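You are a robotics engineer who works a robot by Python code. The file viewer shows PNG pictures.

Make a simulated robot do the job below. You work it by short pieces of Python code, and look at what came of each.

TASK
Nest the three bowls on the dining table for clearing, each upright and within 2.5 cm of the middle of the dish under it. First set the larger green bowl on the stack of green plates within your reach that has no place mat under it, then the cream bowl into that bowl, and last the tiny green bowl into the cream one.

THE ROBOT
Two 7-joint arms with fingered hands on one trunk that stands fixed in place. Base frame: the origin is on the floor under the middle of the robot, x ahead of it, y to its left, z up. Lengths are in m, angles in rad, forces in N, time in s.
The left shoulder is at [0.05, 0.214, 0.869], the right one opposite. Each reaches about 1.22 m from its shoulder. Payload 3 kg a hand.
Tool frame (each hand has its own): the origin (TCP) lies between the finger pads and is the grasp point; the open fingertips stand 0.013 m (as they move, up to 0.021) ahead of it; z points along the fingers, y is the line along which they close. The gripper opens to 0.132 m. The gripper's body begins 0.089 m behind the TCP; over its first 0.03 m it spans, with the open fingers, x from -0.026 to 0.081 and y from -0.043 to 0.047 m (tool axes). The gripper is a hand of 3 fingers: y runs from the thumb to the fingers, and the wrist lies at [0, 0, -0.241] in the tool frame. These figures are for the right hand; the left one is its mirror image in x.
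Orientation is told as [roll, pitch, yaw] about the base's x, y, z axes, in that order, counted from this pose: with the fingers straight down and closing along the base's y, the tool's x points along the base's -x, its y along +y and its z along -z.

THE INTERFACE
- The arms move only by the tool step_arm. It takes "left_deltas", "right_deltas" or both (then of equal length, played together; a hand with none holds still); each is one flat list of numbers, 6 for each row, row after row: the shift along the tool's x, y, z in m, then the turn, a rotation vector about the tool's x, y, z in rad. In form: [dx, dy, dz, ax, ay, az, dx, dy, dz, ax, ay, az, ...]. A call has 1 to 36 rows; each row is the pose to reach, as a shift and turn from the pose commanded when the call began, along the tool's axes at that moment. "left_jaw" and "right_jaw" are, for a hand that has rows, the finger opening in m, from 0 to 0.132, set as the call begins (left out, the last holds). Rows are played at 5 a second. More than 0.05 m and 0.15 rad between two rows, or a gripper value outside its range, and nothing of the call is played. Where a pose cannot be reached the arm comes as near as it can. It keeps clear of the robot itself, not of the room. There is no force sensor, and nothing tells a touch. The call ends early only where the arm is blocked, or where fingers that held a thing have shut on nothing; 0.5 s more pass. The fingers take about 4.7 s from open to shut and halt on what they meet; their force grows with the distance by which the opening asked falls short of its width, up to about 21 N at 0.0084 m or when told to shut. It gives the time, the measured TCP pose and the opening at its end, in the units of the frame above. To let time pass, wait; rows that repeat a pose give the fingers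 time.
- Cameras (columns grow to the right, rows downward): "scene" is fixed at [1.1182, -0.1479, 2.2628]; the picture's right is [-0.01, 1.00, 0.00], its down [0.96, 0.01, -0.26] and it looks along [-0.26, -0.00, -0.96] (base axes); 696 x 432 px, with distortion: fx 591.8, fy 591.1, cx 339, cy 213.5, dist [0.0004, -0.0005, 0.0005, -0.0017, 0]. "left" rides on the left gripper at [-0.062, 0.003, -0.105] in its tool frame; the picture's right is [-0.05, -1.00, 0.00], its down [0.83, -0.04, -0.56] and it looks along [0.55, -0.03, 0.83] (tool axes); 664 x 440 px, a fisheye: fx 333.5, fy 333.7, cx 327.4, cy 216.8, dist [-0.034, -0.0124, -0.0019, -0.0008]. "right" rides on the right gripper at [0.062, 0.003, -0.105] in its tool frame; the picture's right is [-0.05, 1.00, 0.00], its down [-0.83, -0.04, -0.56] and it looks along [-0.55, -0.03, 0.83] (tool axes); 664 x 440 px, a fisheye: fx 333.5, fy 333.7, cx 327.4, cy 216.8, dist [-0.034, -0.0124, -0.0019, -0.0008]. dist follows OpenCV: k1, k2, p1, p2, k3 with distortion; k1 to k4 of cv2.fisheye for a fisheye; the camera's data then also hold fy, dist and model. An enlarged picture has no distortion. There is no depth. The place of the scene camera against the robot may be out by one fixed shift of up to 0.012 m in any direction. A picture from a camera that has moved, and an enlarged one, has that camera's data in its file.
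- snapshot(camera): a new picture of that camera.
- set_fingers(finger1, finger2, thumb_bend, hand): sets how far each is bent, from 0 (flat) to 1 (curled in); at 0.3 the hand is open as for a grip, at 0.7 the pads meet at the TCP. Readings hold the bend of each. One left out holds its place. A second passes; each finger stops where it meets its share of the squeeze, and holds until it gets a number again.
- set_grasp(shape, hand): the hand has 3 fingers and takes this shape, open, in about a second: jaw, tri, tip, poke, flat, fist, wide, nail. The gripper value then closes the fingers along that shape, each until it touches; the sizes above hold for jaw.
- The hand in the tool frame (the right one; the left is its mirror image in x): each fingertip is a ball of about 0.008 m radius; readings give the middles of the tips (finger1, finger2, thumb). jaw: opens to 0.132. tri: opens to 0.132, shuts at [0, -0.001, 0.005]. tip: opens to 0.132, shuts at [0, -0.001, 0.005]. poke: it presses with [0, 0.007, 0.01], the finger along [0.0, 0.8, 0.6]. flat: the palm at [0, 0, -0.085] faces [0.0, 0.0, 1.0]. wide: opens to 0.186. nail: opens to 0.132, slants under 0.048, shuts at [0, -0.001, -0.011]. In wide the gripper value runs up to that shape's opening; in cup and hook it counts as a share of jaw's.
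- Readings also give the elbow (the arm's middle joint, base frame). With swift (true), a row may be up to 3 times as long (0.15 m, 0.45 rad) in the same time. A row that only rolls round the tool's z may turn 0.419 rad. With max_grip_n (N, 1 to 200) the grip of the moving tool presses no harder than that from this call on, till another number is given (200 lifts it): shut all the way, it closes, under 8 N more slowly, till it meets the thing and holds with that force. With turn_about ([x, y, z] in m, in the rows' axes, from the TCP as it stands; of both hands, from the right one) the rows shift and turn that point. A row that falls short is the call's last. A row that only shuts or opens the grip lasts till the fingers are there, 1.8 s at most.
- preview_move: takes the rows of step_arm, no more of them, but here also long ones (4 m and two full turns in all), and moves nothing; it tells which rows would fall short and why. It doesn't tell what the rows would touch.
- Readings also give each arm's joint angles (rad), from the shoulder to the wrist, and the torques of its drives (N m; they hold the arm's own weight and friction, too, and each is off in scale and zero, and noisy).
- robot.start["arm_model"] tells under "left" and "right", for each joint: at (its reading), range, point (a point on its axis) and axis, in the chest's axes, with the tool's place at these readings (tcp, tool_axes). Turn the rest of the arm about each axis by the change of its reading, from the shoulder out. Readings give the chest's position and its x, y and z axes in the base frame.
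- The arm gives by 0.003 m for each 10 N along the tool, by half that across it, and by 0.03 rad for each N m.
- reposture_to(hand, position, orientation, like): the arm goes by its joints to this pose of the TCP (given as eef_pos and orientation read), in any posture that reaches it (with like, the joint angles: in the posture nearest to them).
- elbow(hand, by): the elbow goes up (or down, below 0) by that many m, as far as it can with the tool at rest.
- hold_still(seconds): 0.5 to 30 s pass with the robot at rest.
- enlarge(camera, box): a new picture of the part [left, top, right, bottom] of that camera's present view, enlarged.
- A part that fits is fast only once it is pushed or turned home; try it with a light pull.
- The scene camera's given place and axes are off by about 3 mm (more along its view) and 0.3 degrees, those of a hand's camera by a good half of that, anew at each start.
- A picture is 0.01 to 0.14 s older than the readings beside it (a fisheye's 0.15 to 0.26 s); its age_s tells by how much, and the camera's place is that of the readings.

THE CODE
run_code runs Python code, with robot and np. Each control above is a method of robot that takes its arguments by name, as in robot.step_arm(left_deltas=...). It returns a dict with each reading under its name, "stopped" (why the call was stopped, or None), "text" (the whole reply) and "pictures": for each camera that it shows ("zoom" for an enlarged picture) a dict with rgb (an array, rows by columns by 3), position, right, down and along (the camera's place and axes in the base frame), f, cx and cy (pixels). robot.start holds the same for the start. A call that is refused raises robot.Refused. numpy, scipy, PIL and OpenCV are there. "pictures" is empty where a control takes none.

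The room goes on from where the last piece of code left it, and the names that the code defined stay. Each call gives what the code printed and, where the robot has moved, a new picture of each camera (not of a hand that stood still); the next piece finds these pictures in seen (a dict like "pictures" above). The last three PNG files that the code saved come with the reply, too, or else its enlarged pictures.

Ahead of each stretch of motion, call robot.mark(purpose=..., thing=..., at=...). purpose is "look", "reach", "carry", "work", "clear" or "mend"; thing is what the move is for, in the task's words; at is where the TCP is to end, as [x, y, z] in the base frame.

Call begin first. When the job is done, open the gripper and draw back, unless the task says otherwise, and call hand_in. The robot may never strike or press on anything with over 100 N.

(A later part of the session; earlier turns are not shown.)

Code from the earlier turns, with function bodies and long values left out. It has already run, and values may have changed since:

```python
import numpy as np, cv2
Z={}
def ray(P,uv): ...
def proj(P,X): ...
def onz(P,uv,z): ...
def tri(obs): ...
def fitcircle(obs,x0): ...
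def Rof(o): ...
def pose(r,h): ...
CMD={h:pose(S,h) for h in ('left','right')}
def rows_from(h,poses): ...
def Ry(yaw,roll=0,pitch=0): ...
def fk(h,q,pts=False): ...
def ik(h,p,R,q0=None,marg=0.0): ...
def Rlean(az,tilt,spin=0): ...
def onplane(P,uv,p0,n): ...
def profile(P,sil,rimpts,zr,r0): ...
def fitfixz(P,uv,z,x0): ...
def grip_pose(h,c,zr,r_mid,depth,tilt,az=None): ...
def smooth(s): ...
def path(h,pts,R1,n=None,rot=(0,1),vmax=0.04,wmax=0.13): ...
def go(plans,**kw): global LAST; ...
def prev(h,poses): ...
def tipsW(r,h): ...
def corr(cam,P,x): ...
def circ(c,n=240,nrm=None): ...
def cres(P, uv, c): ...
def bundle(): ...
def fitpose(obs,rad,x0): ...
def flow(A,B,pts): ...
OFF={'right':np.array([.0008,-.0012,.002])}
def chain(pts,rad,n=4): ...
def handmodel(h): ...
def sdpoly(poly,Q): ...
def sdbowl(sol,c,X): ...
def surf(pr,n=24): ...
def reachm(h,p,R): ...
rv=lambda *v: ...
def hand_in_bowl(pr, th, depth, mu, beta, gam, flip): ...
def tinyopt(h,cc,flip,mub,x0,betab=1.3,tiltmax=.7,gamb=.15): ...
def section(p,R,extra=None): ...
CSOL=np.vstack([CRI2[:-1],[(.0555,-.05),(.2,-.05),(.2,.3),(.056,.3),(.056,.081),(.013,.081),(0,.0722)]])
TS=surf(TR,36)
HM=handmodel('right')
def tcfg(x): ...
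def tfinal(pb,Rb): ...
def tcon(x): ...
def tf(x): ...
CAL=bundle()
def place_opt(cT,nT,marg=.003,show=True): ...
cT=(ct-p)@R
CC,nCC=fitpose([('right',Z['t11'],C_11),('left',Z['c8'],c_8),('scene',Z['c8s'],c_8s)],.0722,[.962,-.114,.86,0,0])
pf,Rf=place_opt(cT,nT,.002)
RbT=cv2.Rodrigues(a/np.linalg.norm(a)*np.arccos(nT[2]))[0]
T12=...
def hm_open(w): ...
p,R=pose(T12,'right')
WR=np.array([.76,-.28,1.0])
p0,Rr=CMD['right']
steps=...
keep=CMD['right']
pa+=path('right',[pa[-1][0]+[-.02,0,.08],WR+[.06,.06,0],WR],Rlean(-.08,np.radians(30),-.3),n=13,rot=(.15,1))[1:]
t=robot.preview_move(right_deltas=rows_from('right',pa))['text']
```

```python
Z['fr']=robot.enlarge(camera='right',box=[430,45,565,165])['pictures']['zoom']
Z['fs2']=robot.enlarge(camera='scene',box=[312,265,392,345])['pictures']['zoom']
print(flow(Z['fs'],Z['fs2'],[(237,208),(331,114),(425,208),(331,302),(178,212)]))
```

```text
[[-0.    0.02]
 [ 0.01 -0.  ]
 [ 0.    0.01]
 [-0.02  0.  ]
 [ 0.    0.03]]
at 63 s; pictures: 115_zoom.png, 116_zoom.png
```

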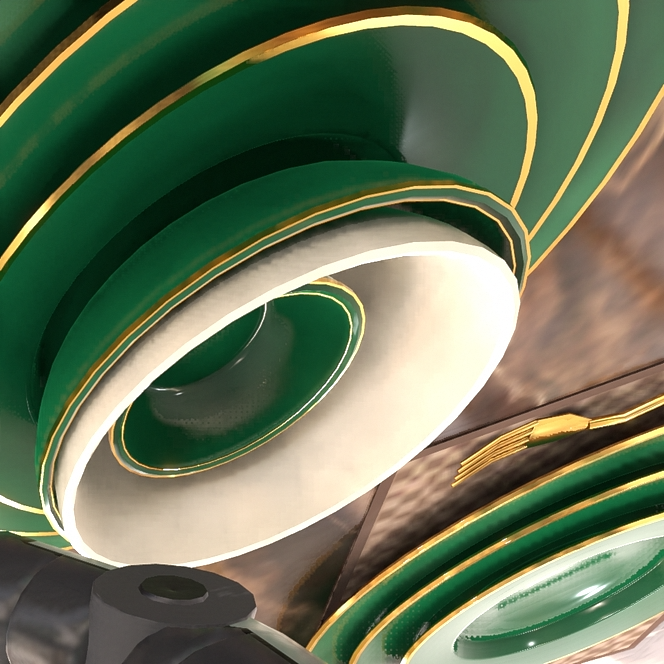

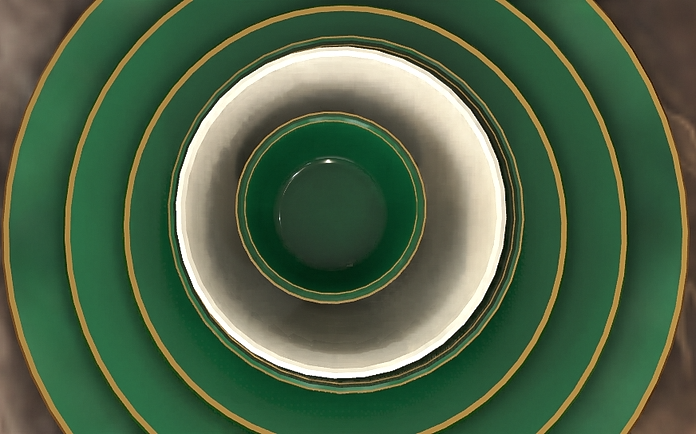

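```python
ft,_=fitpose([('scene',Z['fs'],[(236,208),(426,208),(331,113),(331,303),(264,141),(398,141),(264,275),(398,275)]),('right',Z['fr'],[(330,281),(355,292),(364,315),(353,358),(318,405),(265,446),(205,471),(155,477),(120,462),(110,437)])],.0422,[.96,-.12,.837,0,0])
fc,_=fitpose([('scene',Z['fs'],[(176,212),(507,212),(341,46),(341,379),(225,95),(458,95),(225,329),(458,329)]),('right',Z['fr'],[(440,240),(495,251),(520,295),(505,360),(440,443),(330,515),(220,557),(75,548),(62,515),(85,445),(150,368),(240,302),(340,259)])],.0722,[.96,-.115,.858,0,0])
fg,_=fitpose([('scene',Z['fs'],[(169,214),(523,214),(346,36),(346,392),(471,89),(471,339),(221,339),(221,89)]),('right',Z['fr'],[(435,186),(495,198),(526,240),(350,203),(250,249),(150,326),(75,412),(42,490)])],.078,[.96,-.115,.846,0,0])
fp=fitfixz(corr('scene',Z['fp'],CAL),[(224,216),(468,216),(346,93),(346,339)],.801,[.96,-.11,.1])[0]
print(fp,[round(float(np.linalg.norm(a[:2]-b[:2]))*1e3,1) for a,b in ((fg,fp),(fc,fg),(ft,fc))])
```

```text
centre [ 0.9602 -0.1236  0.8322] normal [-0.034 -0.     0.999] tilt 1.9 rms 0.00065
centre [ 0.964  -0.1193  0.8554] normal [ 0.003 -0.021  1.   ] tilt 1.2 rms 0.00074
centre [ 0.9631 -0.1165  0.84  ] normal [0.065 0.028 0.998] tilt 4.0 rms 0.00069
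[ 0.9643 -0.1159  0.1003] [1.3, 2.9, 5.7]
at 63 s; pictures: none, as the robot has not moved
```

```python
robot.mark(purpose='clear',thing='cream bowl',at=[float(a) for a in CMD['left'][0]])
r=go({'left':[CMD['left']]},left_jaw=.06,max_grip_n=200)
Z['fs3']=robot.enlarge(camera='scene',box=[312,265,392,345])['pictures']['zoom']
print(flow(Z['fs'],Z['fs3'],[(237,208),(331,114),(425,208),(331,302),(178,212)]))
```

```text
stopped None t 64.3
left pos [0.7013 0.2998 1.0207] err mm [ 1.3 -0.2  0.7] rot [-0.002  0.002 -0.002] open 0.0592 
 q [-0.288, 0.115, 0.365, 0.342, -0.805, 0.337, 0.293] 
 tq [-0.05, -15.31, -6.53, -3.67, -0.14, -0.29, 0.03] 
 tips [[-0.0121, 0.0375, 0.0049], [0.0114, 0.0367, 0.0048], [0.0003, -0.0388, 0.0045]] [0.52, 0.52, 0.52]
[[ 0.    0.02]
 [-0.01 -0.  ]
 [ 0.    0.03]
 [-0.01  0.01]
 [ 0.    0.03]]
at 64 s; pictures: scene, left, 118_zoom.png
```

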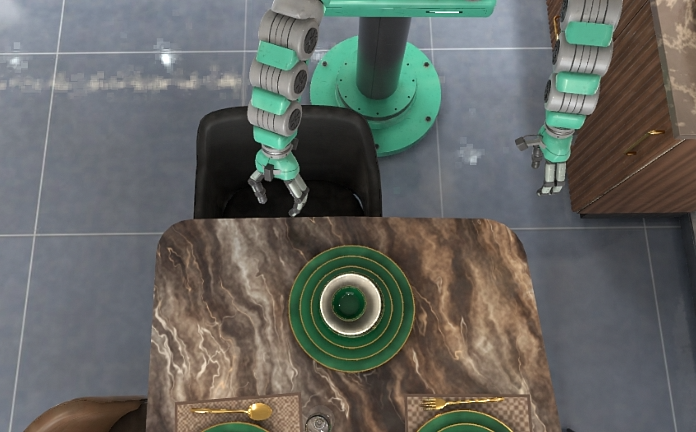

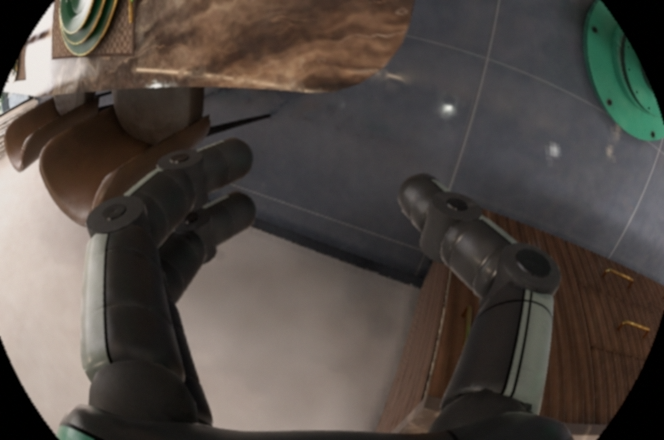

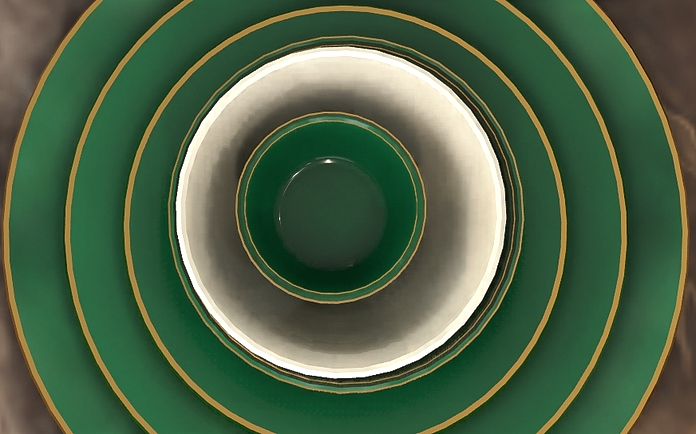

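Request:
hand_in()

```text
Handed in.
```

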